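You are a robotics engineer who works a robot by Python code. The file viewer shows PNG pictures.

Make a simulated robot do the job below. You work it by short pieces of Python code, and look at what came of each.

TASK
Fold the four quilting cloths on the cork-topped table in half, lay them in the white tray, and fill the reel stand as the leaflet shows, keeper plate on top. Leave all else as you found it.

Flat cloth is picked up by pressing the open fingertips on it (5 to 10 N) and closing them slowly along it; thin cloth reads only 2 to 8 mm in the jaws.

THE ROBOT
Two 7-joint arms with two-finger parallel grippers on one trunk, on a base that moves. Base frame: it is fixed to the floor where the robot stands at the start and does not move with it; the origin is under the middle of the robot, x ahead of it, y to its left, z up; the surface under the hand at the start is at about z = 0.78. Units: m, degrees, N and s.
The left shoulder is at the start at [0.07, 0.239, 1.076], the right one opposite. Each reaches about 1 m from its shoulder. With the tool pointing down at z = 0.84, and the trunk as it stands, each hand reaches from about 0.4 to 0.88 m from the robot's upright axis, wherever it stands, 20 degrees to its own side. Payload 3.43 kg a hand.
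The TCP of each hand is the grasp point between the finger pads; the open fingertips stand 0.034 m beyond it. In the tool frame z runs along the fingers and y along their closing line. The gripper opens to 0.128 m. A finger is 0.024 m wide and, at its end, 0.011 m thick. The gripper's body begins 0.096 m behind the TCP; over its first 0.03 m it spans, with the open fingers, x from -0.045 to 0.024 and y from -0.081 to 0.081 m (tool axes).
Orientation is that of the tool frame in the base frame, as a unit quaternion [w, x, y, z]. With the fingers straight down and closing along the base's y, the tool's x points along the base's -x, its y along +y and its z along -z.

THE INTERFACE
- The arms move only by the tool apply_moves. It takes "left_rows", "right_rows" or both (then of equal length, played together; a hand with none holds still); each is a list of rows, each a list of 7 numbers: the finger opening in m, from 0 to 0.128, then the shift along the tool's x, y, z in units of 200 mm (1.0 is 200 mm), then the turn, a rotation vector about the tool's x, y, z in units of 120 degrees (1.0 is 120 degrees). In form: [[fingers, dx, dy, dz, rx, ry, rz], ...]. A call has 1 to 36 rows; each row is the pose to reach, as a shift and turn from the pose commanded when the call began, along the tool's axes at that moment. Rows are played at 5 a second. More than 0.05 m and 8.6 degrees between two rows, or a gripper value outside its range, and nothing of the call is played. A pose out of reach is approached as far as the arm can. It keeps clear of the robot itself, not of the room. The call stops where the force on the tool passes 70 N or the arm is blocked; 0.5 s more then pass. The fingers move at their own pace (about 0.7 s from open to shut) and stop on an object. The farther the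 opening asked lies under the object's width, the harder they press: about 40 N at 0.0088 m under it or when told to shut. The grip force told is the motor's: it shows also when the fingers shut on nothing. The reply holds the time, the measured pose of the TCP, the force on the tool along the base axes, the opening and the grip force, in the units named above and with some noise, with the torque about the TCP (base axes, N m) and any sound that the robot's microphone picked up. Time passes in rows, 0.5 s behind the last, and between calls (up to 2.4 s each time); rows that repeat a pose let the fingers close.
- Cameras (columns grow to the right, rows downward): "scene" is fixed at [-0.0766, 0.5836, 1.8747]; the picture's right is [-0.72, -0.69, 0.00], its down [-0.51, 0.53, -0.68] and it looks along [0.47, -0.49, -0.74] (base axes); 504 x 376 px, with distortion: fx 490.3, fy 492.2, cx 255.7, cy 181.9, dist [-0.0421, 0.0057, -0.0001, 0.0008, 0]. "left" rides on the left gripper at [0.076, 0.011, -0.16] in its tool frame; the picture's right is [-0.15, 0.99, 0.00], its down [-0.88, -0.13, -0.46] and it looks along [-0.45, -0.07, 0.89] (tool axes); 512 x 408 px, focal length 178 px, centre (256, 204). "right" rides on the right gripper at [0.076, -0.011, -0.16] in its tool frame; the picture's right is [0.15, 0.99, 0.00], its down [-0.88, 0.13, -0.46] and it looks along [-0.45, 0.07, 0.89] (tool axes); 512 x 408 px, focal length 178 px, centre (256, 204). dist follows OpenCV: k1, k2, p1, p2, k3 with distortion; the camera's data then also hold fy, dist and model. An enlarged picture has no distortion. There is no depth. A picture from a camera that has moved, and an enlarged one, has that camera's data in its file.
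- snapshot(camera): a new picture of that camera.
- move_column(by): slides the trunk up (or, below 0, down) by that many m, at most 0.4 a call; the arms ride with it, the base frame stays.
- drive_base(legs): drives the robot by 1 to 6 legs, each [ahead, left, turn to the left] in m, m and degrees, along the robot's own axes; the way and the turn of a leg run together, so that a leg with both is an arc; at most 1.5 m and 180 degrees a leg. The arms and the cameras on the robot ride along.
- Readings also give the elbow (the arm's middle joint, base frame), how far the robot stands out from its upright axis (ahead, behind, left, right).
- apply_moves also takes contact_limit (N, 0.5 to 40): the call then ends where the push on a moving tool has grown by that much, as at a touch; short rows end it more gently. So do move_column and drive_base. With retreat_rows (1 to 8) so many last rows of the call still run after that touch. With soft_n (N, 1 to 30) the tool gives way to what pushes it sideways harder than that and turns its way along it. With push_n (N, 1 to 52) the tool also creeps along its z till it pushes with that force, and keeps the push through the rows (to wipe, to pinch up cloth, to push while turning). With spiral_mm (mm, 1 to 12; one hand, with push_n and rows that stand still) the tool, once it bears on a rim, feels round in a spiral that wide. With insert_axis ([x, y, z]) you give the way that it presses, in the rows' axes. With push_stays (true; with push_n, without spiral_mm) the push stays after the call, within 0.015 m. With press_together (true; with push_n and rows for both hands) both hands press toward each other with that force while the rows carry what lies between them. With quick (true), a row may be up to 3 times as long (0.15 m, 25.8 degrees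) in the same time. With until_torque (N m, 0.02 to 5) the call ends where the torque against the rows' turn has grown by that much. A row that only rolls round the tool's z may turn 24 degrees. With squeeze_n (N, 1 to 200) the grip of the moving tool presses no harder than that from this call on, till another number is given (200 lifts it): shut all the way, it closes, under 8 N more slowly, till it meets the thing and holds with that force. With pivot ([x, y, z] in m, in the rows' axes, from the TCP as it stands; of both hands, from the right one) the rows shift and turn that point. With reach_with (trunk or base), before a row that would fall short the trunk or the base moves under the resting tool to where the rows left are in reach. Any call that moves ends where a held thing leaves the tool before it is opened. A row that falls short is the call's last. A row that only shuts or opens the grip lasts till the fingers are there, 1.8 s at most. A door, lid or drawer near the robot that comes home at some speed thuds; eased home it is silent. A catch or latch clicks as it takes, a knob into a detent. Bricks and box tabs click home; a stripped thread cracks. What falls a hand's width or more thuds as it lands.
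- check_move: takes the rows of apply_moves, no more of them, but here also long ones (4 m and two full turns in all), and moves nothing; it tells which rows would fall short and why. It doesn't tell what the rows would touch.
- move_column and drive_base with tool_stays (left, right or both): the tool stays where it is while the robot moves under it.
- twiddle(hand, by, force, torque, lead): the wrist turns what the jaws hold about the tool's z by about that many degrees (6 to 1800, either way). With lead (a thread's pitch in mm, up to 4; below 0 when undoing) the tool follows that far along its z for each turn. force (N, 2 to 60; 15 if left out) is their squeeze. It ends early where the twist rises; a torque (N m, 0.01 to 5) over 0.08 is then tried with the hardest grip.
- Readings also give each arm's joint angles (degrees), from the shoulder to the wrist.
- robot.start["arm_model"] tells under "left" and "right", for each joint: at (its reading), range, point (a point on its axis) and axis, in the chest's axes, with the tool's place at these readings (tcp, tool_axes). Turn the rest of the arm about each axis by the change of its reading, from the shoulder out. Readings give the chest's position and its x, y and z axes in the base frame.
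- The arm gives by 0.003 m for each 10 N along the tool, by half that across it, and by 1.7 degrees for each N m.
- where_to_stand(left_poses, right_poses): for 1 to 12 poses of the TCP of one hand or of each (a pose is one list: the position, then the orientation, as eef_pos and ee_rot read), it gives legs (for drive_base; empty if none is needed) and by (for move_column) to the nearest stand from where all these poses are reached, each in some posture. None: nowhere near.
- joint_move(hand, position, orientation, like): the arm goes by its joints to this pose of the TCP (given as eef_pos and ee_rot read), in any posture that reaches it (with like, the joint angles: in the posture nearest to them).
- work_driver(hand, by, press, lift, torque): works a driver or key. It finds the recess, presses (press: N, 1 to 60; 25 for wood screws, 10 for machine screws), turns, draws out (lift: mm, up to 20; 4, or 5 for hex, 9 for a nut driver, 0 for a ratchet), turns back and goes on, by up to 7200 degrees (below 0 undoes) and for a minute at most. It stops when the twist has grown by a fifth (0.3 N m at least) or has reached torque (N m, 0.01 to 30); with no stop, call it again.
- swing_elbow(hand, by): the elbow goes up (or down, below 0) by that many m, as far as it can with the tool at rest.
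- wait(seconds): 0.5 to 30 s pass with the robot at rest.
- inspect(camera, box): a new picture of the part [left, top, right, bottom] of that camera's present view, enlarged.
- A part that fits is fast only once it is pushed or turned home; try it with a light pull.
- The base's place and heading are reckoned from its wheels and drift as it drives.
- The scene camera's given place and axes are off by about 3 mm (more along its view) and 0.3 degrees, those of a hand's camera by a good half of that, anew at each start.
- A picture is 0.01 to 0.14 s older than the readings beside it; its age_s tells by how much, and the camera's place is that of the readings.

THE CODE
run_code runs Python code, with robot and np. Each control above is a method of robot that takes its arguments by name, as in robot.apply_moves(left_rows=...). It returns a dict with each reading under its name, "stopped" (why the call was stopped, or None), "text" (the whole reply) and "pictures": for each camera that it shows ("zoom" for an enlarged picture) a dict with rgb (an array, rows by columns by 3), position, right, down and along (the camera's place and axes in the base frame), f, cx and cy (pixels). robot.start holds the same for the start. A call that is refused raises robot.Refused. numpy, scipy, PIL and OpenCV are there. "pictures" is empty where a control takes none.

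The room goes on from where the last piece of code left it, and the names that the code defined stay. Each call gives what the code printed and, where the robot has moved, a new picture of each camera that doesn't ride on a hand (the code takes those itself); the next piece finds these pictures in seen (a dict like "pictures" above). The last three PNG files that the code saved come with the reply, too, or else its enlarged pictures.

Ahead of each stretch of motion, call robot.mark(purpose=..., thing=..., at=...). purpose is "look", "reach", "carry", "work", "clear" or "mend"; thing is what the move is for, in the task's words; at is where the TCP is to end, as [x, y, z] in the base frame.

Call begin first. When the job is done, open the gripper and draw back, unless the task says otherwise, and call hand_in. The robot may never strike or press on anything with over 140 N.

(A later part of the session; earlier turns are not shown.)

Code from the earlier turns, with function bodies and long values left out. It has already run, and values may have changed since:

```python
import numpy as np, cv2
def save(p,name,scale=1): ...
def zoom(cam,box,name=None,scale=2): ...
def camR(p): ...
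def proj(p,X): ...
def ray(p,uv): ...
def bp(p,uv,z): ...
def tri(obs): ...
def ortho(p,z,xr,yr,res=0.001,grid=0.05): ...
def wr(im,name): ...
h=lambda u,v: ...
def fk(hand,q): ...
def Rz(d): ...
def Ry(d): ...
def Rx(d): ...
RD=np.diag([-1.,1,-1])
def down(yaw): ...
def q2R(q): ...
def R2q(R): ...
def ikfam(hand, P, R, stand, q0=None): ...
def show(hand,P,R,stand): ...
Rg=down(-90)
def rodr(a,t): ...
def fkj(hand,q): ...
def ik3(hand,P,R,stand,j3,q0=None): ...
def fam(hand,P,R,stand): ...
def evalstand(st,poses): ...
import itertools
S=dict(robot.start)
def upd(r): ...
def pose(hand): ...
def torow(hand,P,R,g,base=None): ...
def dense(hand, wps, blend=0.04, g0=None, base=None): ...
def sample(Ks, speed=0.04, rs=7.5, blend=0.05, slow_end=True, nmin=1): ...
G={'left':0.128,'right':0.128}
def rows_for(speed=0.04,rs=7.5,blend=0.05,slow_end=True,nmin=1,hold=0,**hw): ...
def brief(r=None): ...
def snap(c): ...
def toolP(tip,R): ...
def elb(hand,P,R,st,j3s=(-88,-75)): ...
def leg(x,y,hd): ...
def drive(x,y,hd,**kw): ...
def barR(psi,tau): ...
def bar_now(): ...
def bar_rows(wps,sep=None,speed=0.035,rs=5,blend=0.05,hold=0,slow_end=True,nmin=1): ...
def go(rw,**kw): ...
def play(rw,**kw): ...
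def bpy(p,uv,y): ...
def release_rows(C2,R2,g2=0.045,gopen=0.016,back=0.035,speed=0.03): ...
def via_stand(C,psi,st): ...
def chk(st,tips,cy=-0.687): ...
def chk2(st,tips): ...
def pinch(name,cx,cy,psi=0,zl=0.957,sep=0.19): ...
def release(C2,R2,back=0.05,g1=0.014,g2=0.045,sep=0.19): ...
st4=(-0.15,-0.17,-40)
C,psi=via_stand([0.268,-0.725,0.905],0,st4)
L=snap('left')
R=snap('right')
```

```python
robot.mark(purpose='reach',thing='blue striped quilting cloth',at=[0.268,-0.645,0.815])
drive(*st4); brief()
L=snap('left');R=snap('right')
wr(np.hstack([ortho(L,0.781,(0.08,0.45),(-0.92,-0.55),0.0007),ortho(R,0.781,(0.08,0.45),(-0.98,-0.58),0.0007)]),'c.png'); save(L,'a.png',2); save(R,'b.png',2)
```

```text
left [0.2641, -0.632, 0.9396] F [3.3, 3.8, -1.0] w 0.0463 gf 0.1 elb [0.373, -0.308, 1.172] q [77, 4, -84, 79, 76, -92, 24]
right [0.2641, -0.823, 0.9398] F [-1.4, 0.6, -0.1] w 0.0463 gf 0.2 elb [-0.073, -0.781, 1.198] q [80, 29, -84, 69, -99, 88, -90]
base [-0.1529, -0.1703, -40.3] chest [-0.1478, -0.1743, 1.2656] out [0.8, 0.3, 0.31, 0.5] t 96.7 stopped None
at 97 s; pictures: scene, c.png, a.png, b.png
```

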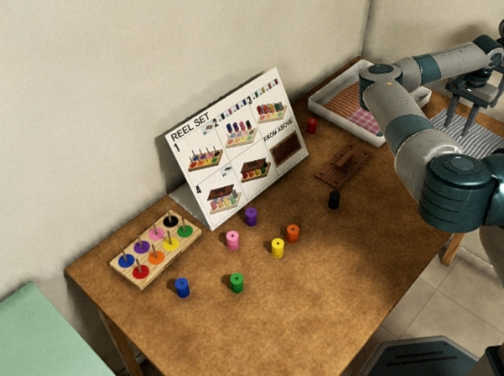

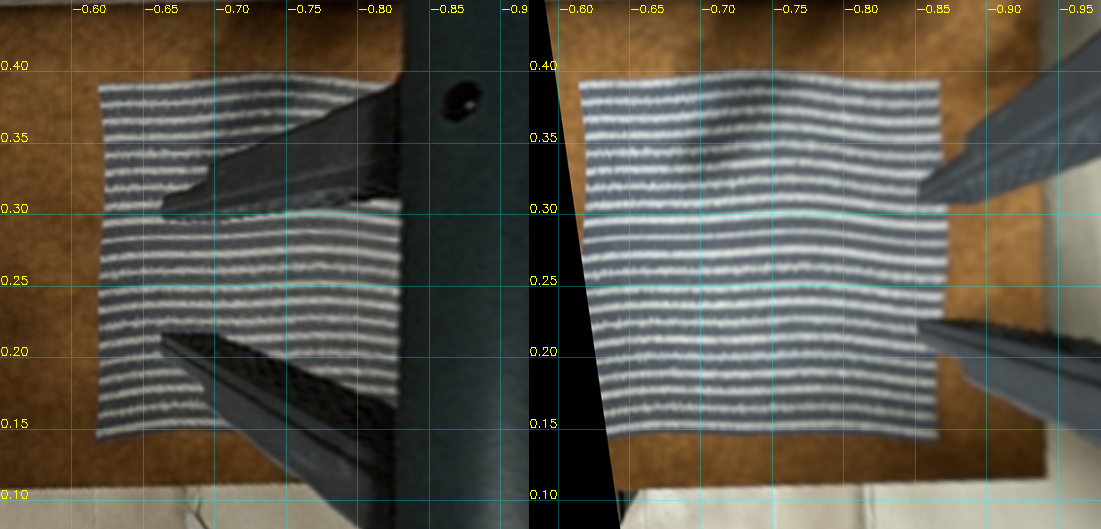

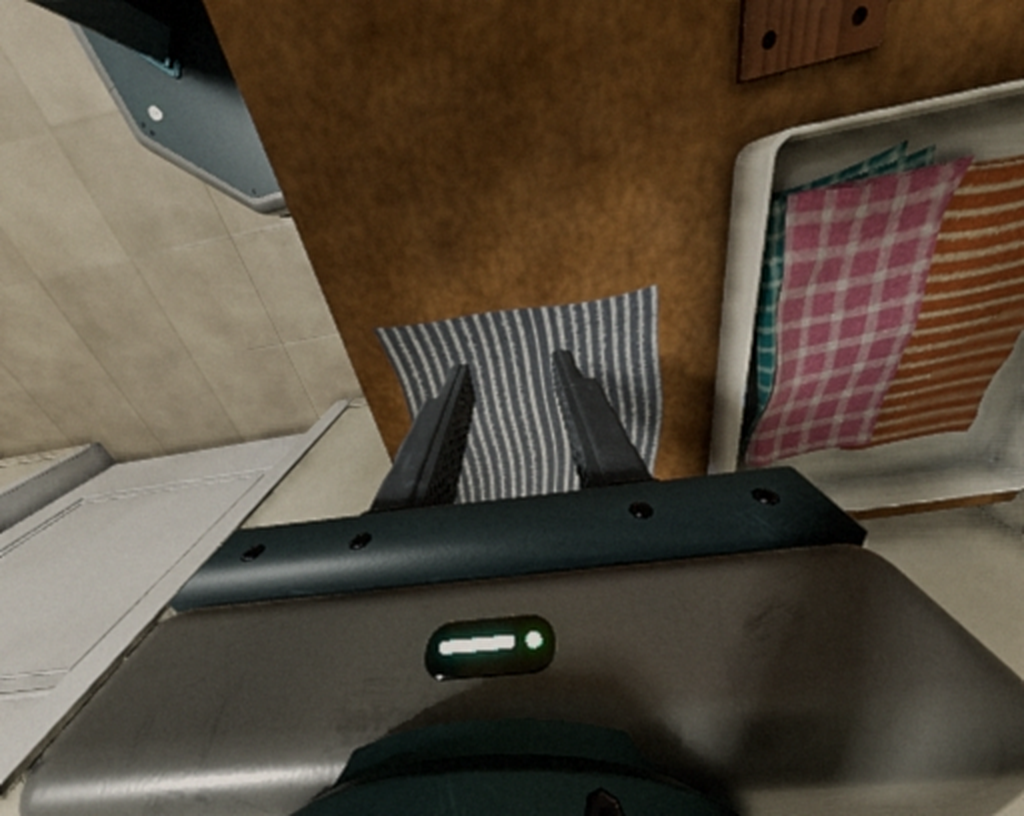

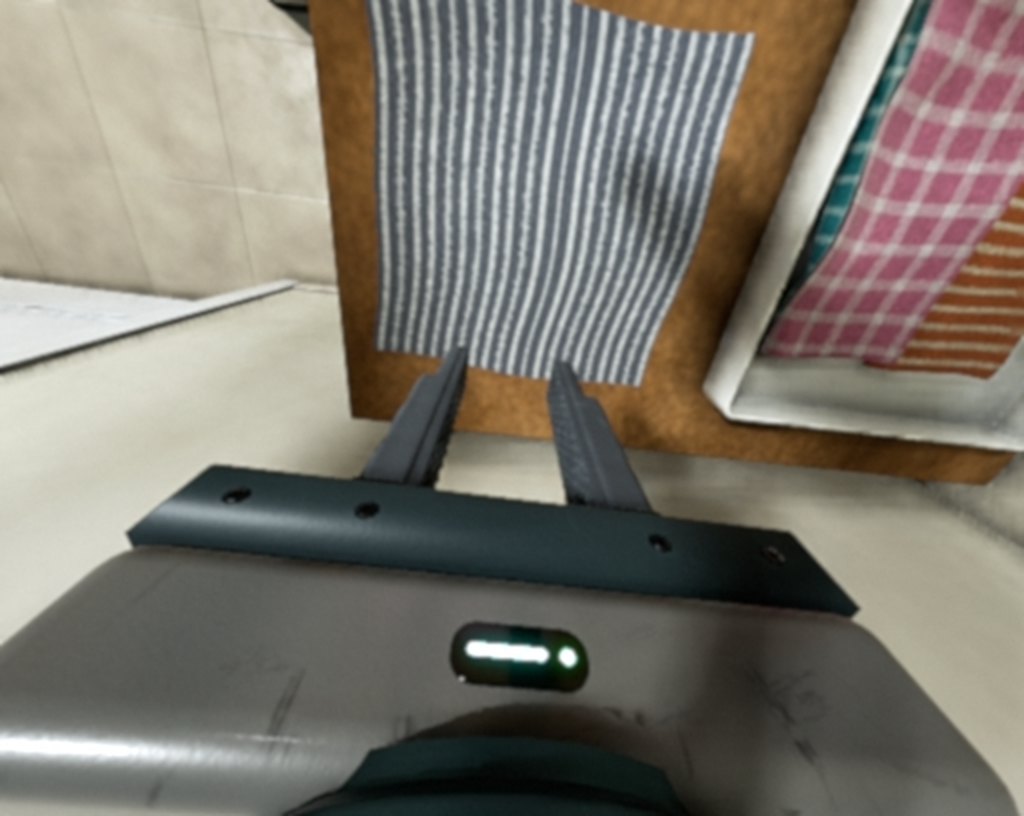

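```python
def pinch(name,cx,cy,psi=0,zl=0.957,sep=0.19):
    robot.mark(purpose='reach',thing=name,at=[cx,cy+sep/2,0.815])
    if not go(bar_rows([([cx,cy,0.787],barR(psi,0),0.045)],sep=sep,speed=0.035)): return False
    if S['stopped']: brief(); return False
    robot.mark(purpose='work',thing=name,at=[cx,cy+sep/2,zl+0.034])
    gs=[0.045]*5+[0.04,0.035,0.03,0.025,0.02,0.015,0.01,0.005,0,0]
    rows=[[float(g),0,0,0,0,0,0] for g in gs]
    play(dict(left_rows=rows,right_rows=rows),push_n=7); brief()
    if S['stopped'] and 'held thing' in S['stopped']:
        rows=[[0,0,0,0,0,0,0]]*3; play(dict(left_rows=rows,right_rows=rows),push_n=7); brief()
    if S['stopped'] or min(S['left_gripper_width'],S['right_gripper_width'])<0.001: return False
    ok=go(bar_rows([([cx,cy,zl],barR(psi,0),0)],sep=sep,speed=0.025)); brief()
    return ok is not None
pinch('blue striped quilting cloth',0.269,-0.743,zl=0.965)
zoom('right',[190,20,330,220],'a.png'); zoom('left',[200,125,300,215],'b.png')
```

```text
left [0.2703, -0.6478, 0.8152] F [3.1, 4.5, 6.6] w 0.0019 gf 39.5 elb [0.335, -0.318, 1.105] q [68, -1, -87, 65, 68, -83, 17]
right [0.2706, -0.8377, 0.8167] F [-2.7, -0.1, 6.7] w 0.0019 gf 40.0 elb [-0.05, -0.753, 1.137] q [71, 24, -86, 54, -102, 77, -98]
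base [-0.1528, -0.1703, -40.3] chest [-0.1473, -0.1724, 1.2656] out [0.82, 0.3, 0.3, 0.46] t 101.6 stopped None
left [0.27, -0.6475, 0.996] F [3.8, 3.0, -1.7] w 0.0019 gf 40.7 elb [0.367, -0.322, 1.198] q [80, 1, -79, 76, 77, -98, 23]
right [0.2696, -0.8374, 0.9954] F [-1.5, 0.8, -0.3] w 0.0019 gf 40.1 elb [-0.069, -0.784, 1.229] q [84, 29, -83, 66, -97, 92, -93]
base [-0.1528, -0.1703, -40.2] chest [-0.1459, -0.1742, 1.2655] out [0.82, 0.3, 0.3, 0.5] t 104.1 stopped None
at 104 s; pictures: scene, a.png, b.png
```

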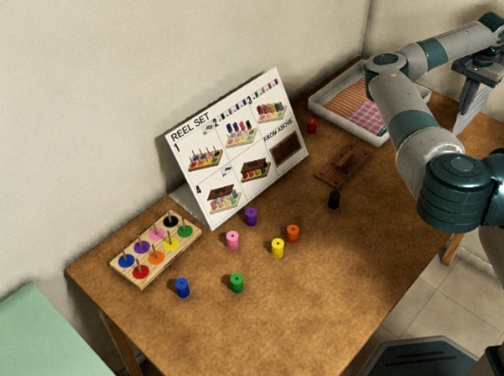

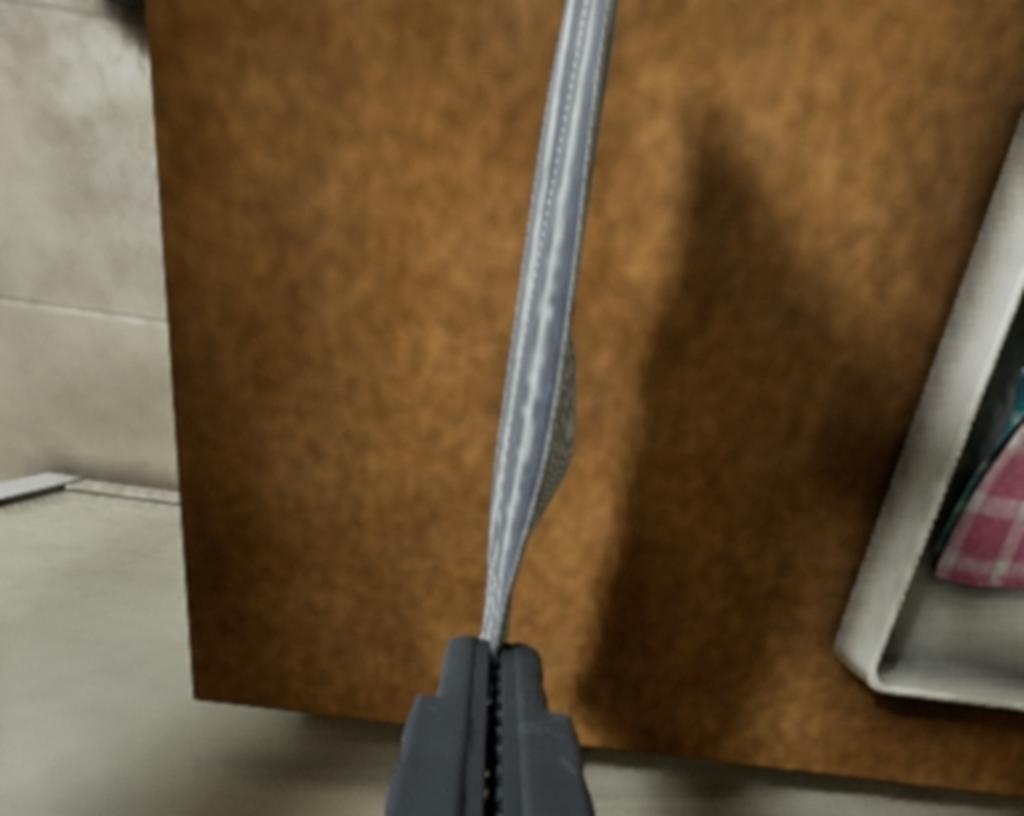

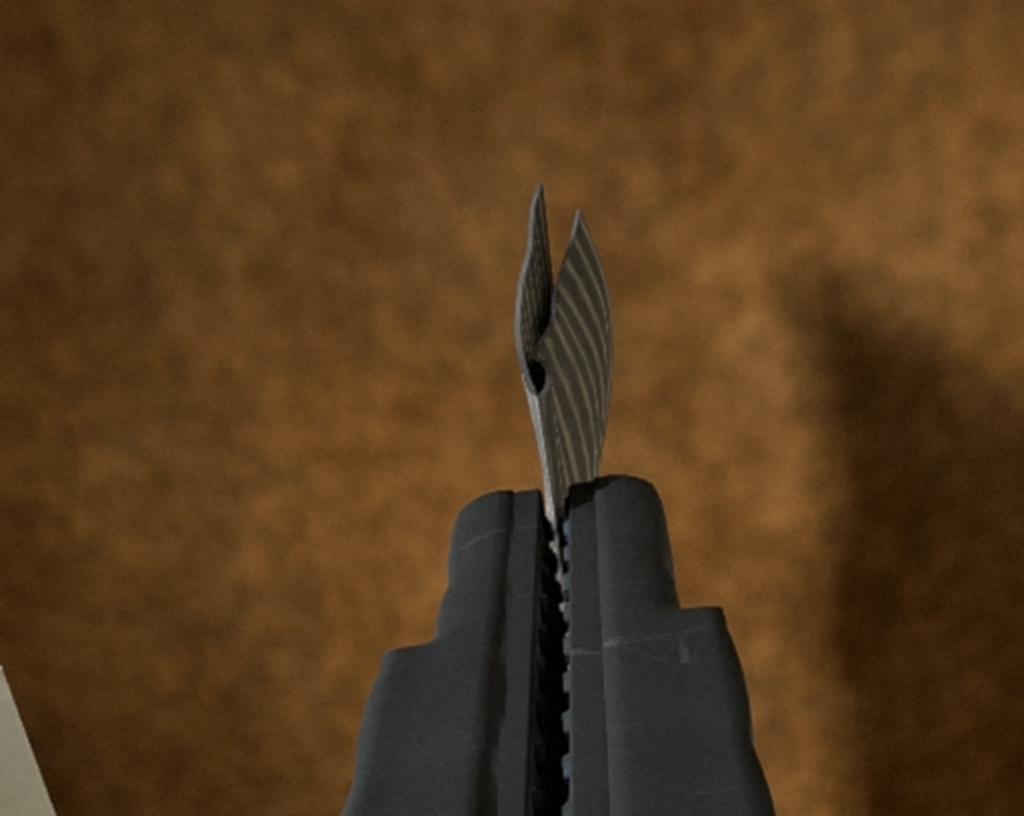

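```python
robot.mark(purpose='carry',thing='folded blue striped cloth to the white tray',at=[0.6,-0.59,0.835])
drive(-0.005,-0.19,-28); brief()
if not S['stopped']:
    go(bar_rows([([0.62,-0.68,0.962],barR(3,18),0),([0.715,-0.686,0.928],barR(0,30),0)],speed=0.03)); brief()
L=snap('left');R=snap('right'); save(L,'a.png',2); save(R,'b.png',2)
wr(np.hstack([ortho(R,0.79,(0.4,0.8),(-0.92,-0.48),0.0008),ortho(L,0.79,(0.4,0.8),(-0.92,-0.48),0.0008)]),'c.png')
```

```text
left [0.5088, -0.5649, 0.9956] F [2.3, 3.7, -0.5] w 0.0019 gf 39.6 elb [0.534, -0.226, 1.198] q [80, 2, -79, 76, 78, -98, 23]
right [0.549, -0.7504, 0.9954] F [-1.9, 0.0, -0.5] w 0.0019 gf 39.9 elb [0.207, -0.771, 1.229] q [84, 29, -83, 67, -97, 92, -93]
base [-0.0041, -0.1887, -27.6] chest [0.0007, -0.1921, 1.2655] out [0.82, 0.3, 0.3, 0.5] t 107.0 stopped None
left [0.6981, -0.5907, 0.9581] F [2.2, 4.0, -0.1] w 0.0019 gf 40.1 elb [0.516, -0.256, 1.209] q [83, -3, -93, 54, 55, -82, 0]
right [0.6985, -0.7802, 0.9575] F [-2.1, 1.5, 0.7] w 0.0019 gf 39.7 elb [0.24, -0.7331, 1.181] q [77, 22, -76, 49, -104, 59, -92]
base [-0.0041, -0.1887, -27.6] chest [0.001, -0.1921, 1.2656] out [0.93, 0.3, 0.3, 0.45] t 110.4 stopped None
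at 110 s; pictures: scene, a.png, b.png, c.png
```

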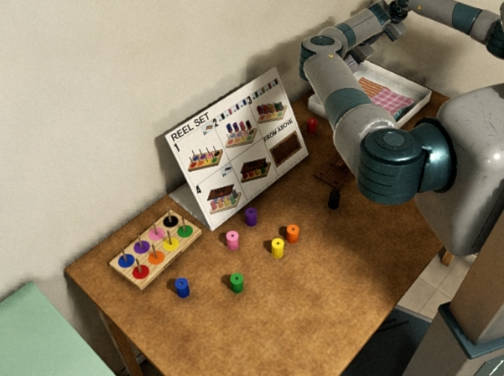

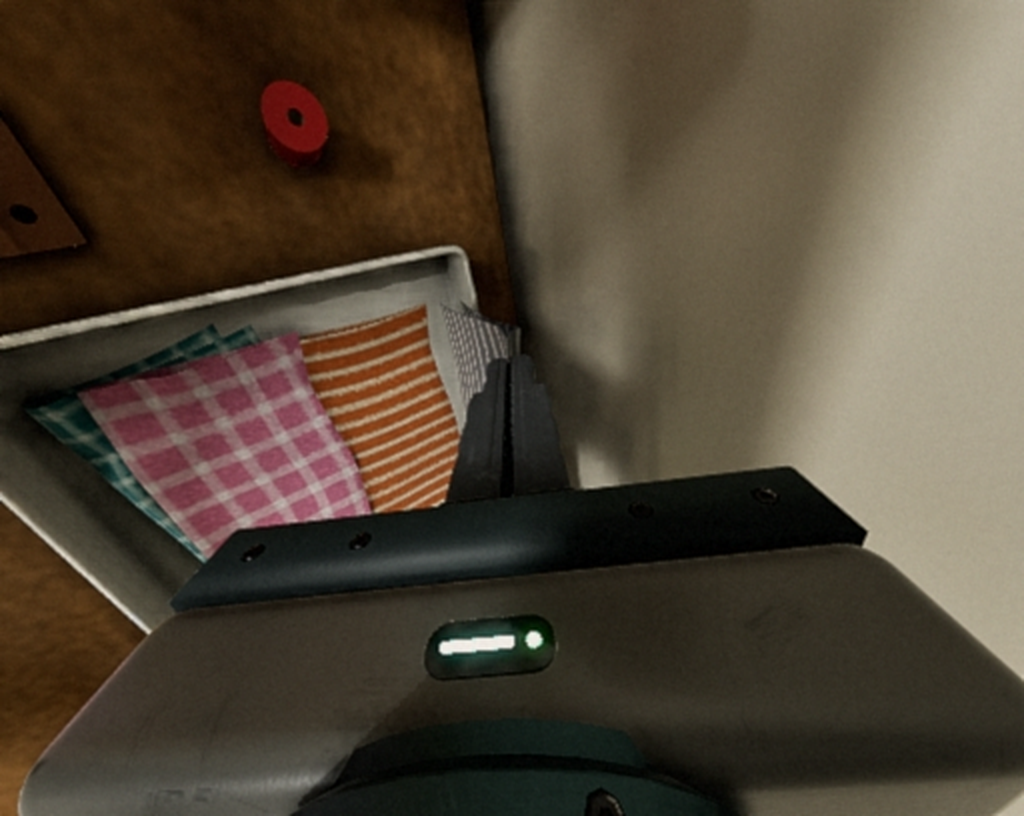

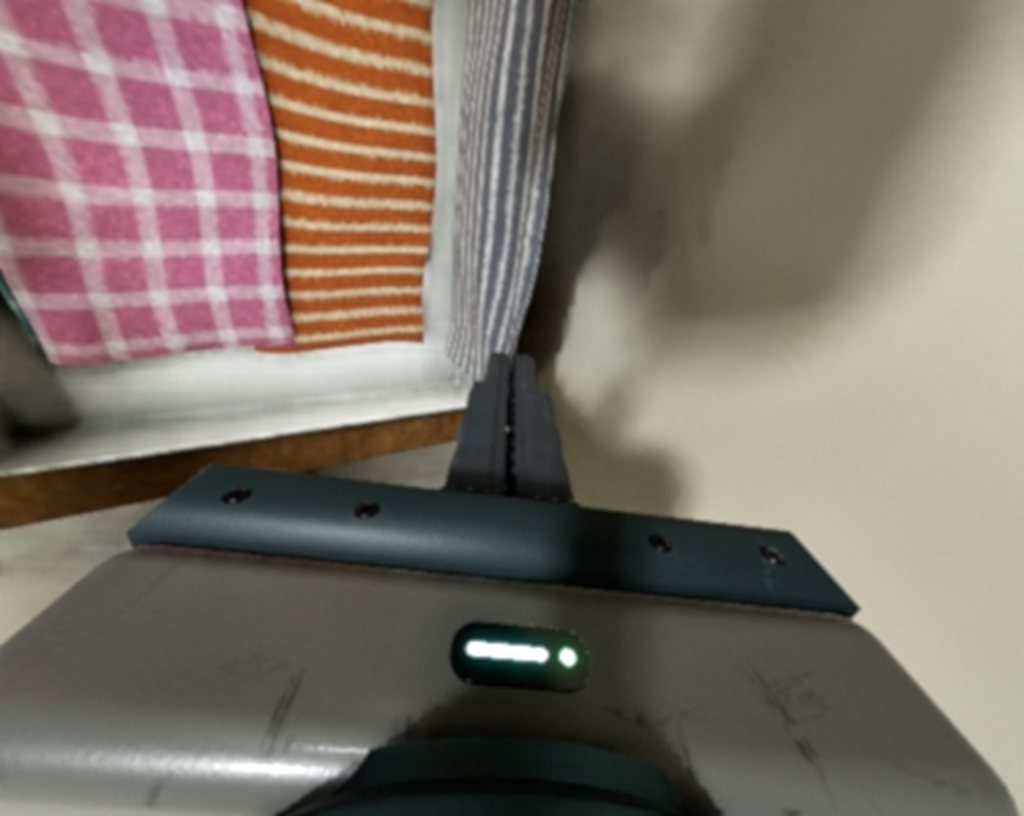

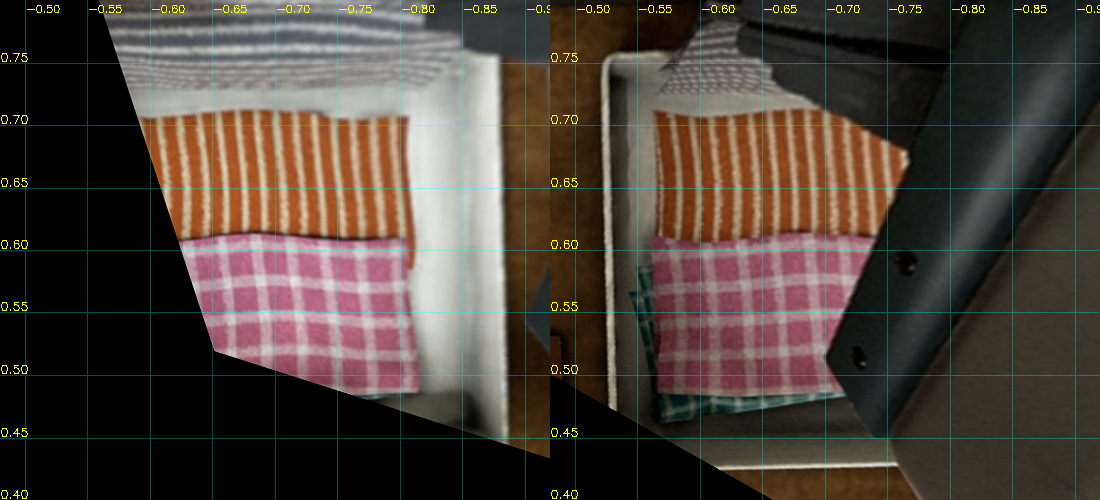

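```python
go(bar_rows([([0.714,-0.686,0.903],barR(0,30),0),([0.610,-0.686,0.811],barR(0,32),0)],speed=0.016,blend=0.015)); brief()
L1=snap('left');R1=snap('right'); save(L1,'a.png',1.5)
if not S['stopped']:
    robot.mark(purpose='clear',thing='folded blue striped cloth in the white tray',at=[0.54,-0.53,0.96])
    release([0.55,-0.63,0.93],barR(-10,15),back=0.04,g2=0.055); brief()
L=snap('left');R=snap('right'); save(R,'b.png',2)
wr(np.hstack([ortho(R,0.793,(0.4,0.8),(-0.92,-0.48),0.0008),ortho(L,0.793,(0.4,0.8),(-0.92,-0.48),0.0008)]),'c.png')
```

```text
left [0.5925, -0.591, 0.8391] F [2.4, 4.1, 0.0] w 0.0019 gf 40.1 elb [0.49, -0.263, 1.136] q [73, -6, -100, 64, 46, -83, 17]
right [0.5911, -0.7804, 0.8401] F [-1.3, 0.8, 1.3] w 0.0019 gf 40.1 elb [0.132, -0.788, 1.114] q [64, 36, -78, 72, -113, 48, -81]
base [-0.0041, -0.1887, -27.6] chest [-0.0, -0.1924, 1.2652] out [0.83, 0.3, 0.3, 0.55] t 113.8 stopped None
left [0.5567, -0.535, 0.9626] F [2.6, 5.6, -0.7] w 0.0552 gf 0.0 elb [0.554, -0.188, 1.2] q [81, 7, -88, 86, 66, -91, 6]
right [0.5245, -0.7216, 0.9636] F [-0.9, 0.4, 0.4] w 0.055 gf 0.0 elb [0.137, -0.808, 1.188] q [76, 39, -79, 91, -109, 80, -56]
base [-0.0041, -0.1887, -27.6] chest [0.0002, -0.1918, 1.2659] out [0.76, 0.3, 0.32, 0.56] t 116.9 stopped None
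at 117 s; pictures: scene, a.png, b.png, c.png
```

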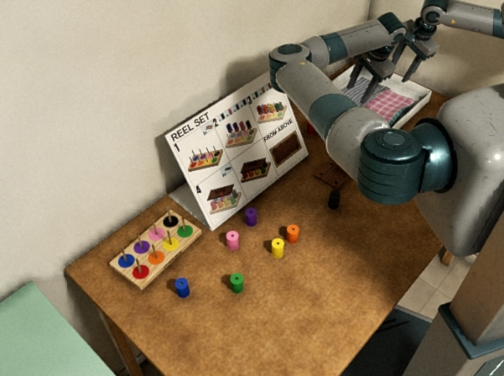

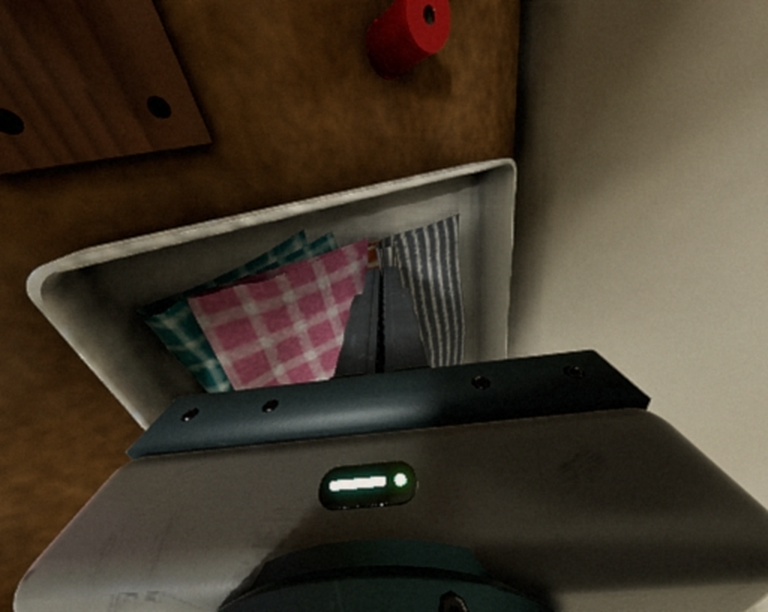

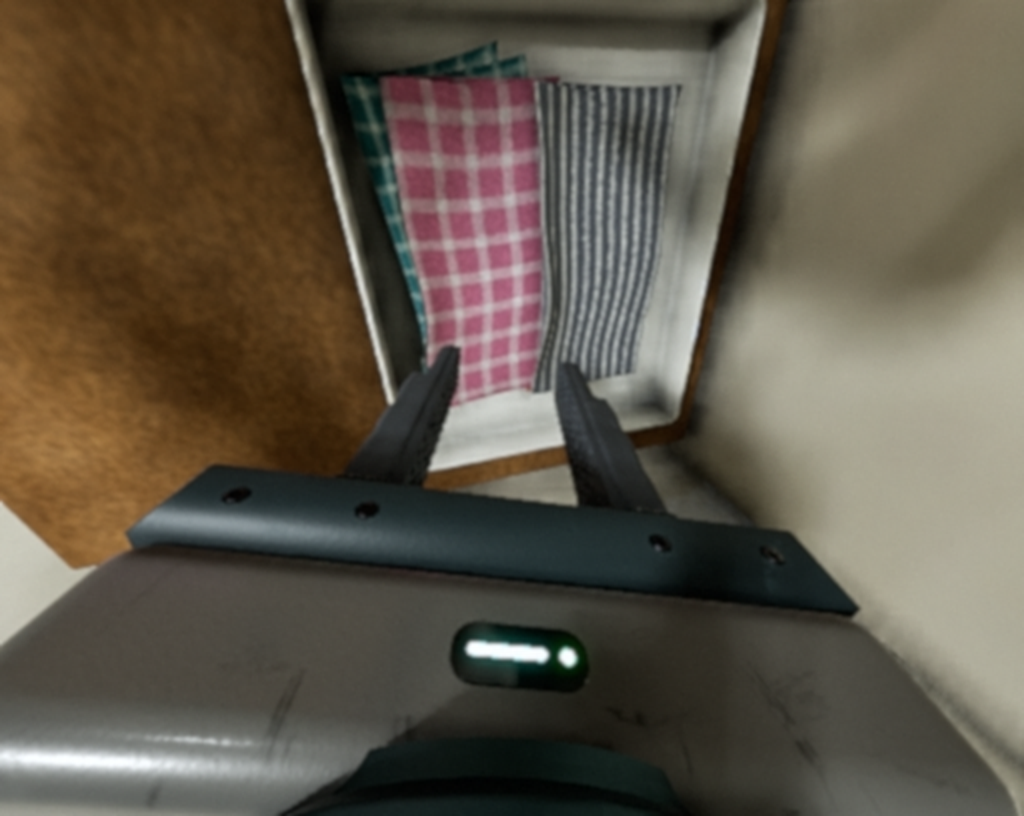

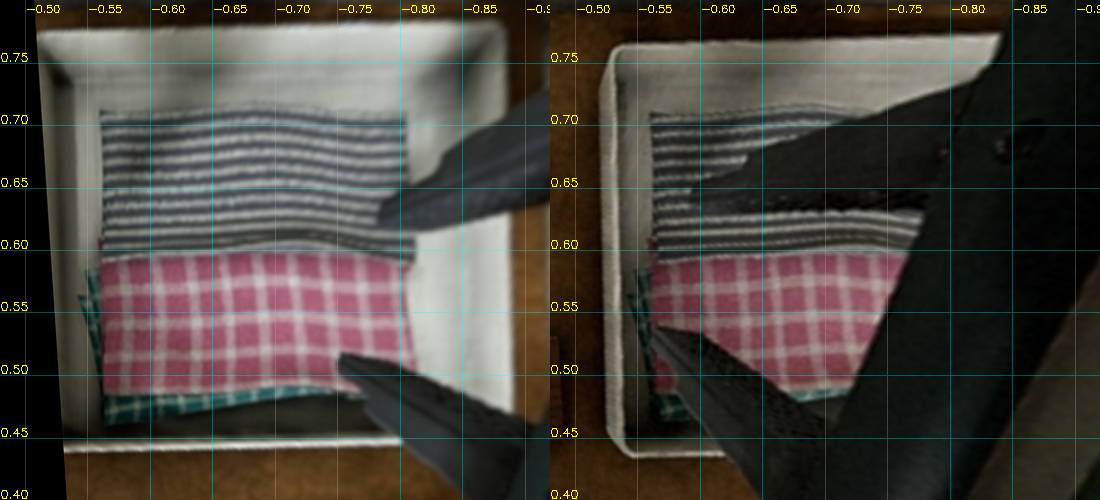

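```python
zc1=zoom('right',[160,10,360,110],'a.png'); zc2=zoom('left',[190,120,340,230],'b.png'); save(L,'c.png',2)
def tl(yaw,lean):  # closing line across; hand leans toward its camera side
    return Rz(yaw)@Ry(-lean)@RD
print(tl(0,20)[:,2],tl(0,20)[:,0])
for yaw in (-28,-10,10,30):
    Rl=tl(yaw,20); Rr=tl(-15,20)
    rw=rows_for(left=[([0.36,-0.238,0.92],Rl,0.055),([0.397,-0.238,0.83],None,None),([0.397,-0.238,0.9],None,None)],right=[([0.6,-0.45,0.93],Rr,0.055),([0.648,-0.44,0.83],None,None),([0.648,-0.44,0.9],None,None)])
    print(yaw,len(rw['left_rows']),robot.check_move(**rw)['text'])
```

```text
[ 0.34202014  0.         -0.93969262] [-0.93969262  0.         -0.34202014]
-28 18 left hand would fall short: row 11, 12, 13, 14, 15, 16, 17, 18 (row 11: joint 4 at its end (1 is at the shoulder); short by 0.018 m and 4.0 degrees; the last pose is in reach with the trunk moved by 0.05 m; with reach_with the robot looks for a place from which the rows are in reach)
-10 18 left hand would fall short: row 12, 13, 14, 17, 18 (row 12: joint 4 at its end (1 is at the shoulder); short by 0.028 m and 7.0 degrees; the last pose is in reach with the trunk moved by 0.05 m; with reach_with the robot looks for a place from which the rows are in reach)
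10 21 left hand would fall short: row 15, 16 (row 15: joint 4 at its end (1 is at the shoulder); short by 0.006 m and 2.0 degrees; another posture of the arm reaches the last pose; with reach_with the robot looks for a place from which the rows are in reach)
30 23 left hand would fall short: row 18 (row 18: joint 6, 7 at its end (1 is at the shoulder); short by 0.018 m and 5.0 degrees; another posture of the arm reaches the last pose; with reach_with the robot looks for a place from which the rows are in reach)
at 117 s; pictures: scene, a.png, b.png, c.png
```

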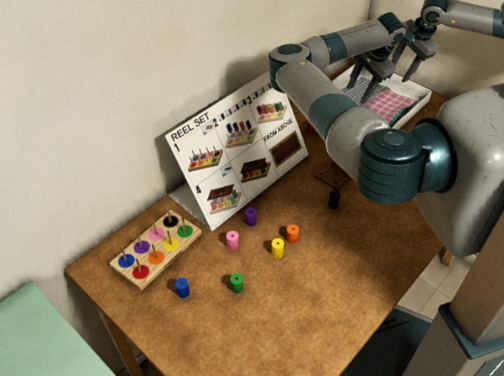

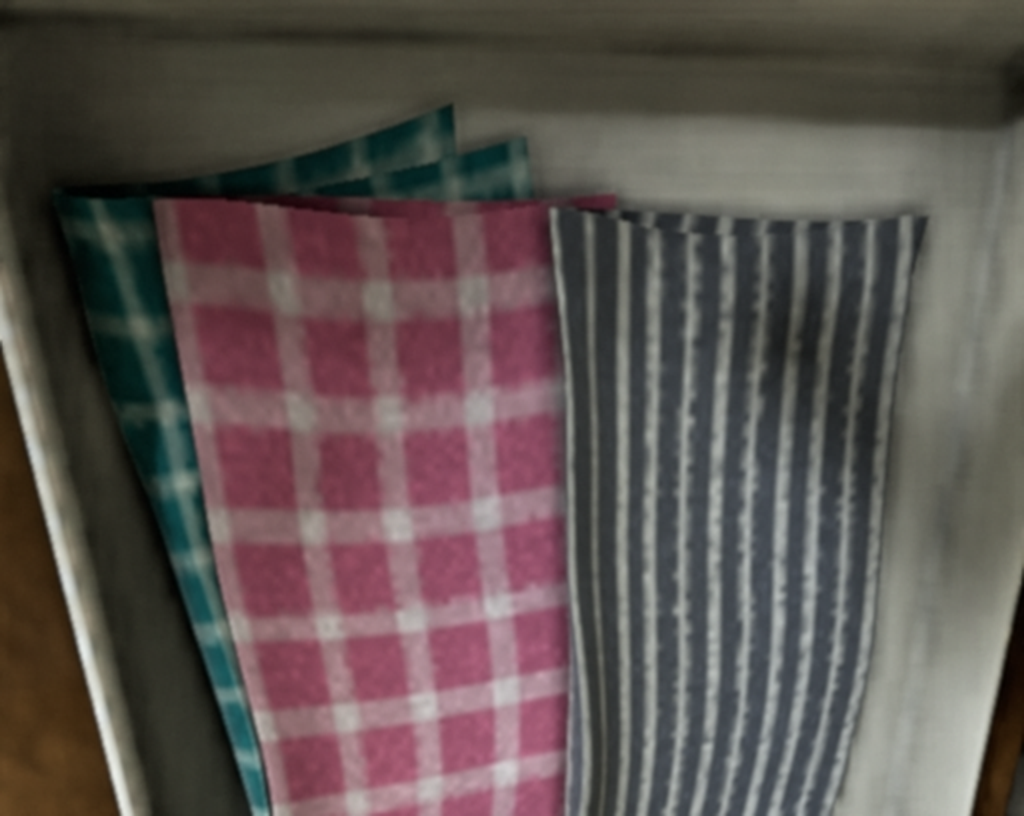

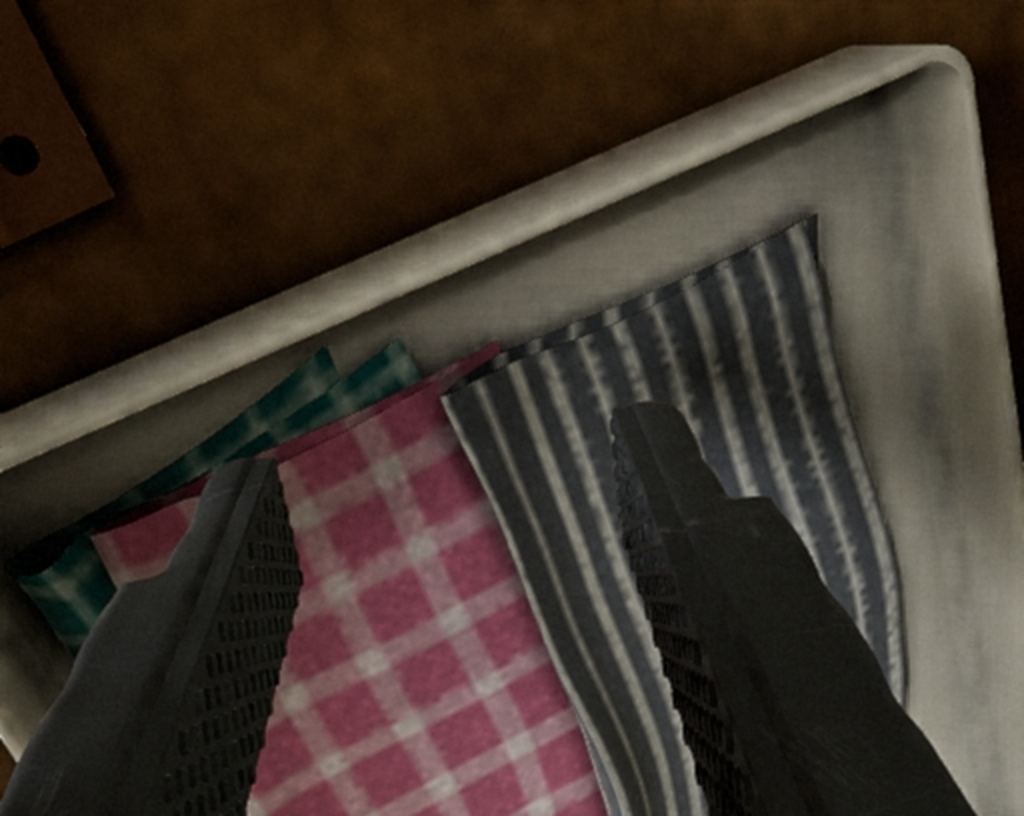

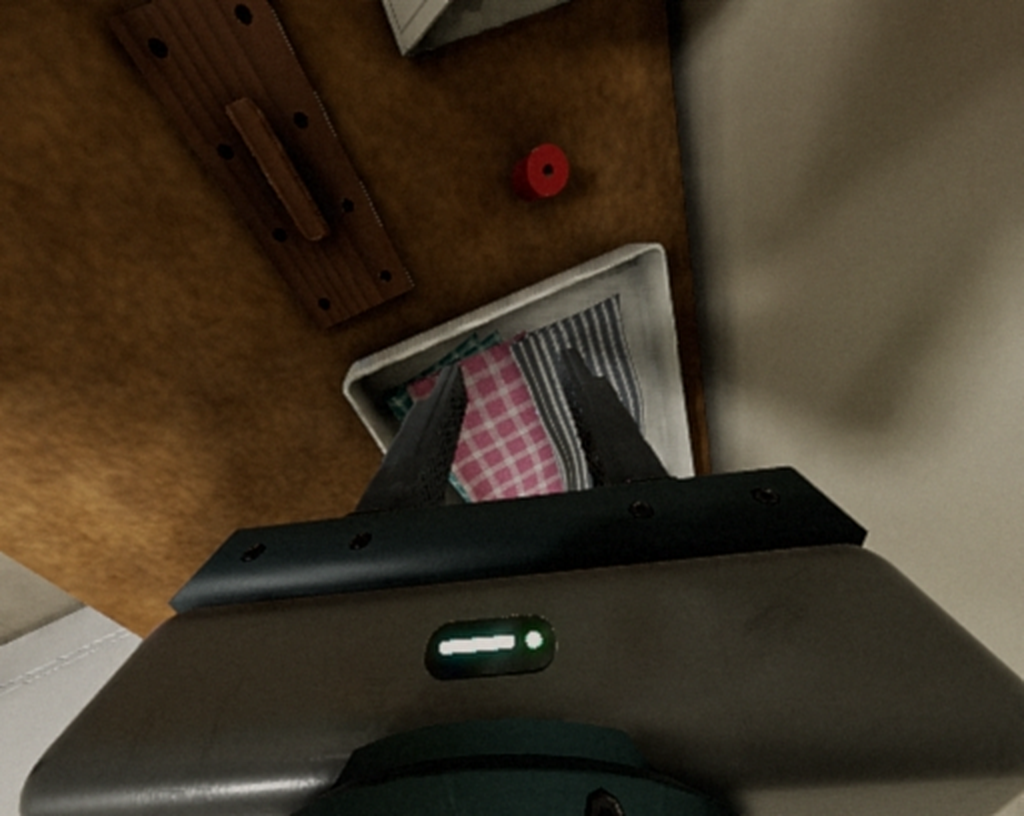

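```python
LEAN=25
reels=dict(black=(0.403,-0.238),purple=(0.532,-0.024),pink=(0.51,0.068),blue=(0.497,0.26),orange=(0.41,-0.06),yellow=(0.408,0.002),green=(0.408,0.153),red=(0.653,-0.44))
pins=dict(black=(0.686,0.141),pink=(0.68,0.198),purple=(0.674,0.255),blue=(0.668,0.312),green=(0.628,0.135),yellow=(0.622,0.192),orange=(0.616,0.249),red=(0.61,0.306))
def gtcp(xy,zb,R): return np.array([xy[0],xy[1],zb+0.028])-0.022*R[:,2]
def best(P,R,st):
    b=-99
    for j in (-95,-80,-65):
        s=ik3('left',P,R,st,j)
        if s is not None: b=max(b,s[2])
    return b
def score(st,verbose=False):
    o={}
    for n,yaw in (('black',-25),('orange',5),('yellow',5),('red',-20)):
        R_=tl(yaw,LEAN); o[n]=min(best(gtcp(reels[n],z,R_),R_,st) for z in (0.78,0.86))
    for n,yaw in (('black',-10),('blue',6)):
        R_=tl(yaw,LEAN); o['p'+n]=min(best(gtcp(pins[n],z,R_),R_,st) for z in (0.80,0.9))
    o['plate']=min(best([0.487,-0.39,z],Rg,st) for z in (0.825,0.92))
    o['pplate']=min(best([0.648,0.223,z],down(-84),st) for z in (0.89,0.95))
    return o
res=[]
for st in itertools.product((-0.1,-0.06,-0.02),(-0.25,-0.2,-0.15),(-10,-20),(1.266,1.33)):
    o=score(st); res.append((round(min(o.values())),st,{k:int(v) for k,v in o.items()}))
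res.sort(key=lambda r:-r[0])
for r_ in res[:10]: print(r_)
```

```text
(9, (-0.1, -0.25, -10, 1.33), {'black': 15, 'orange': 9, 'yellow': 8, 'red': 22, 'pblack': 61, 'pblue': 58, 'plate': 29, 'pplate': 40})
(9, (-0.1, -0.2, -10, 1.33), {'black': 19, 'orange': 10, 'yellow': 8, 'red': 12, 'pblack': 58, 'pblue': 62, 'plate': 22, 'pplate': 40})
(5, (-0.1, -0.15, -10, 1.266), {'black': 20, 'orange': 8, 'yellow': 4, 'red': 5, 'pblack': 52, 'pblue': 53, 'plate': 16, 'pplate': 34})
(5, (-0.06, -0.15, -10, 1.33), {'black': 20, 'orange': 8, 'yellow': 4, 'red': 7, 'pblack': 48, 'pblue': 52, 'plate': 16, 'pplate': 40})
(4, (-0.1, -0.25, -20, 1.33), {'black': 9, 'orange': 3, 'yellow': 3, 'red': 37, 'pblack': 55, 'pblue': 63, 'plate': 35, 'pplate': 43})
(4, (-0.1, -0.15, -20, 1.33), {'black': 18, 'orange': 7, 'yellow': 4, 'red': 20, 'pblack': 49, 'pblue': 55, 'plate': 28, 'pplate': 42})
(3, (-0.1, -0.25, -10, 1.266), {'black': 10, 'orange': 3, 'yellow': 2, 'red': 25, 'pblack': 54, 'pblue': 57, 'plate': 31, 'pplate': 34})
(3, (-0.1, -0.2, -10, 1.266), {'black': 14, 'orange': 5, 'yellow': 3, 'red': 17, 'pblack': 52, 'pblue': 55, 'plate': 24, 'pplate': 34})
(3, (-0.1, -0.2, -20, 1.33), {'black': 13, 'orange': 4, 'yellow': 3, 'red': 29, 'pblack': 52, 'pblue': 60, 'plate': 35, 'pplate': 42})
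(3, (-0.06, -0.25, -10, 1.33), {'black': 10, 'orange': 3, 'yellow': 3, 'red': 25, 'pblack': 53, 'pblue': 64, 'plate': 30, 'pplate': 41})
at 117 s; pictures: none, as the robot has not moved
```

```python
res=[]
for st in itertools.product((-0.16,-0.13),(-0.32,-0.28,-0.24),(0,-6,-12),(1.266,1.32)):
    o=score(st); res.append((round(min(o.values())),st,{k:int(v) for k,v in o.items()}))
res.sort(key=lambda r:-r[0])
for r_ in res[:16]: print(r_)
```

```text
(15, (-0.13, -0.28, -6, 1.32), {'black': 19, 'orange': 14, 'yellow': 14, 'red': 17, 'pblack': 56, 'pblue': 39, 'plate': 26, 'pplate': 19})
(14, (-0.16, -0.24, -12, 1.32), {'black': 22, 'orange': 16, 'yellow': 15, 'red': 14, 'pblack': 57, 'pblue': 43, 'plate': 27, 'pplate': 24})
(11, (-0.16, -0.28, -12, 1.266), {'black': 15, 'orange': 11, 'yellow': 11, 'red': 27, 'pblack': 56, 'pblue': 42, 'plate': 33, 'pplate': 22})
(11, (-0.16, -0.24, -12, 1.266), {'black': 18, 'orange': 11, 'yellow': 11, 'red': 20, 'pblack': 55, 'pblue': 51, 'plate': 29, 'pplate': 33})
(11, (-0.13, -0.32, -12, 1.32), {'black': 13, 'orange': 11, 'yellow': 12, 'red': 33, 'pblack': 57, 'pblue': 34, 'plate': 35, 'pplate': 21})
(11, (-0.13, -0.28, -12, 1.32), {'black': 15, 'orange': 11, 'yellow': 11, 'red': 27, 'pblack': 61, 'pblue': 46, 'plate': 34, 'pplate': 34})
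(11, (-0.13, -0.24, -12, 1.32), {'black': 18, 'orange': 11, 'yellow': 10, 'red': 21, 'pblack': 60, 'pblue': 54, 'plate': 29, 'pplate': 39})
(10, (-0.13, -0.32, -6, 1.266), {'black': 13, 'orange': 10, 'yellow': 11, 'red': 26, 'pblack': 55, 'pblue': 37, 'plate': 32, 'pplate': 11})
(10, (-0.13, -0.28, -6, 1.266), {'black': 15, 'orange': 10, 'yellow': 10, 'red': 20, 'pblack': 54, 'pblue': 47, 'plate': 28, 'pplate': 31})
(10, (-0.13, -0.24, -6, 1.266), {'black': 18, 'orange': 11, 'yellow': 10, 'red': 13, 'pblack': 53, 'pblue': 55, 'plate': 22, 'pplate': 33})
(8, (-0.13, -0.24, -6, 1.32), {'black': 22, 'orange': 15, 'yellow': 14, 'red': 7, 'pblack': 58, 'pblue': 48, 'plate': 20, 'pplate': 32})
(7, (-0.13, -0.32, -12, 1.266), {'black': 9, 'orange': 6, 'yellow': 8, 'red': 36, 'pblack': 57, 'pblue': 44, 'plate': 32, 'pplate': 32})
(7, (-0.13, -0.28, -12, 1.266), {'black': 11, 'orange': 6, 'yellow': 6, 'red': 30, 'pblack': 56, 'pblue': 53, 'plate': 32, 'pplate': 34})
(6, (-0.13, -0.24, -12, 1.266), {'black': 14, 'orange': 7, 'yellow': 6, 'red': 24, 'pblack': 55, 'pblue': 57, 'plate': 31, 'pplate': 34})
(3, (-0.16, -0.24, -6, 1.266), {'black': 23, 'orange': 16, 'yellow': 14, 'red': 3, 'pblack': 54, 'pblue': 44, 'plate': 20, 'pplate': 14})
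(-3, (-0.13, -0.24, 0, 1.266), {'black': 22, 'orange': 15, 'yellow': 14, 'red': -3, 'pblack': 52, 'pblue': 48, 'plate': 14, 'pplate': 25})
at 117 s; pictures: none, as the robot has not moved
```

```python
stR=(-0.135,-0.25,-9)
print({k:int(v) for k,v in score((*stR,1.32)).items()})
pr,Rr=pose('right'); print(elb('right',pr+[0,0,0.055],Rr,(*stR,1.32),(-88,-75)))
robot.mark(purpose='reach',thing='black reel',at=[0.395,-0.234,0.828])
upd(robot.move_column(by=0.055))
drive(*stR,tool_stays='right'); brief()
La=snap('left'); save(La,'a.png',2)
```

```text
{'black': 20, 'orange': 14, 'yellow': 13, 'red': 16, 'pblack': 59, 'pblue': 47, 'plate': 26, 'pplate': 33}
(np.float64(-0.8364234532707294), 41.75848008588184, array([  73.63683178,   47.05119526,  -75.        ,   84.19355015,
       -110.22709174,   79.6245986 ,  -52.57102122]))
left [0.5082, -0.3967, 1.0177] F [1.1, 6.2, -0.3] w 0.0552 gf 0.2 elb [0.394, -0.069, 1.258] q [82, 7, -89, 86, 66, -91, 6]
right [0.5282, -0.7199, 1.017] F [-2.9, 1.0, 0.6] w 0.055 gf 0.1 elb [0.149, -0.836, 1.249] q [75, 48, -77, 86, -110, 79, -52]
base [-0.1343, -0.2494, -9.1] chest [-0.1296, -0.2525, 1.3201] out [0.78, 0.3, 0.32, 0.62] t 121.7 stopped None
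at 122 s; pictures: scene, a.png
```

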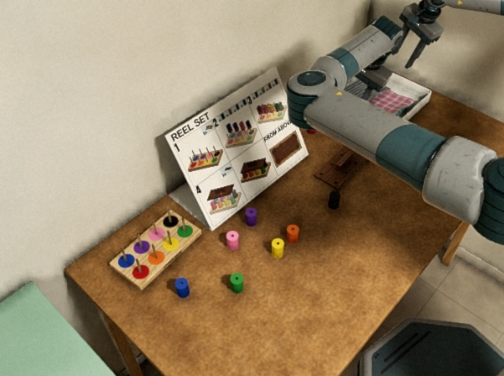

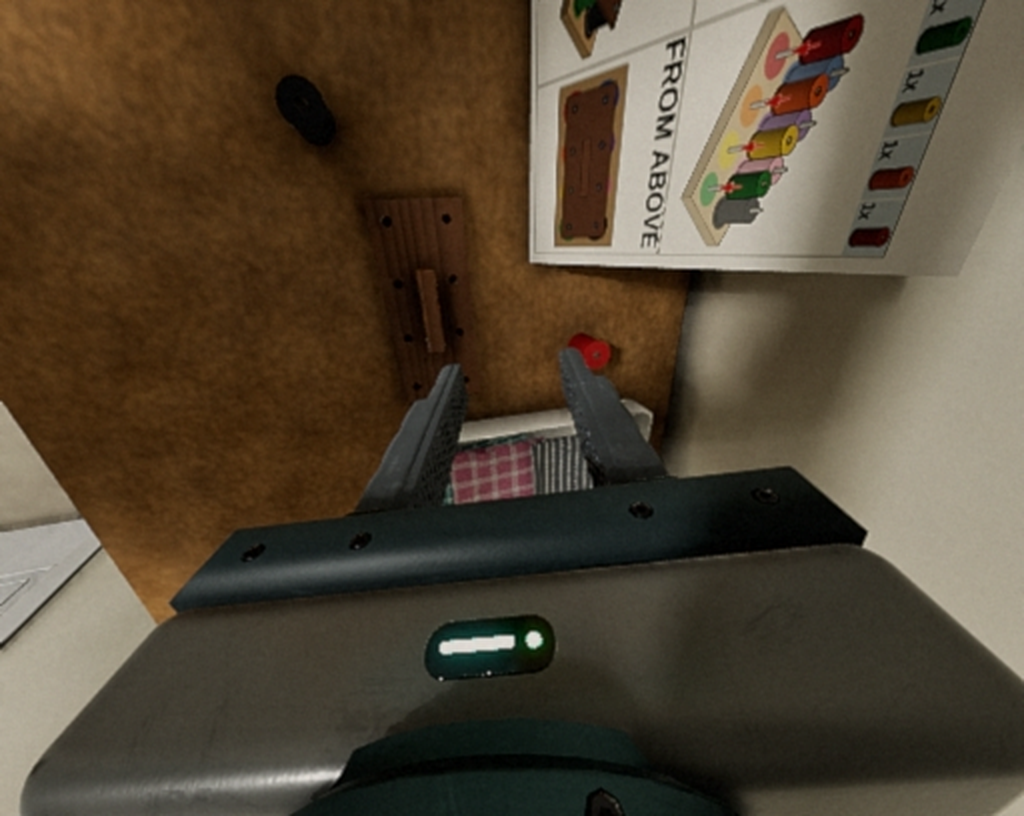

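```python
def zat(cam,X,half,name=None,scale=2,gain=1):
    p=snap(cam); u,v=proj(p,X); H,W=p['rgb'].shape[:2]; hw=half; hh=half*H/W
    u=np.clip(u,hw,W-hw); v=np.clip(v,hh,H-hh)
    z=robot.inspect(camera=cam,box=[int(round(u-hw)),int(round(v-hh)),int(round(u+hw)),int(round(v+hh))])['pictures']['zoom']
    if name: show_(z,name,scale=scale,gain=gain)
    return z
def circ(c,r,R=np.eye(3),n=48):
    t=np.linspace(0,2*np.pi,n); return np.array(c)+r*(np.cos(t)[:,None]*R[:,0]+np.sin(t)[:,None]*R[:,1])
def show_(z,name,curves=(),pts=(),scale=2,gain=1):
    im=np.asarray(z['rgb']).astype(np.float32)
    if gain!=1: im=255*(np.clip(im/255,0,1))**(1/gain)
    im=cv2.resize(im.astype(np.uint8),None,fx=scale,fy=scale,interpolation=cv2.INTER_CUBIC)
    f=lambda X:np.round(((proj(z,X)+0.5)*scale-0.5)*16).astype(np.int32)
    for c in curves: cv2.polylines(im,[f(c)],False,(0,255,255),1,cv2.LINE_AA,4)
    for X in pts:
        u,v=f(np.array(X,float))//16; cv2.drawMarker(im,(int(u),int(v)),(0,255,0),cv2.MARKER_CROSS,14,1)
    if name: wr(im,name)
    return im
zb0=zat('left',[0.403,-0.238,0.81],42,'a.png',gain=1.8)
zp0=zat('left',[0.487,-0.39,0.79],85,'b.png',gain=1.5)
zs0=zat('scene',[0.648,0.223,0.83],55,'c.png')
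```

```text
at 122 s; pictures: a.png, b.png, c.png
```

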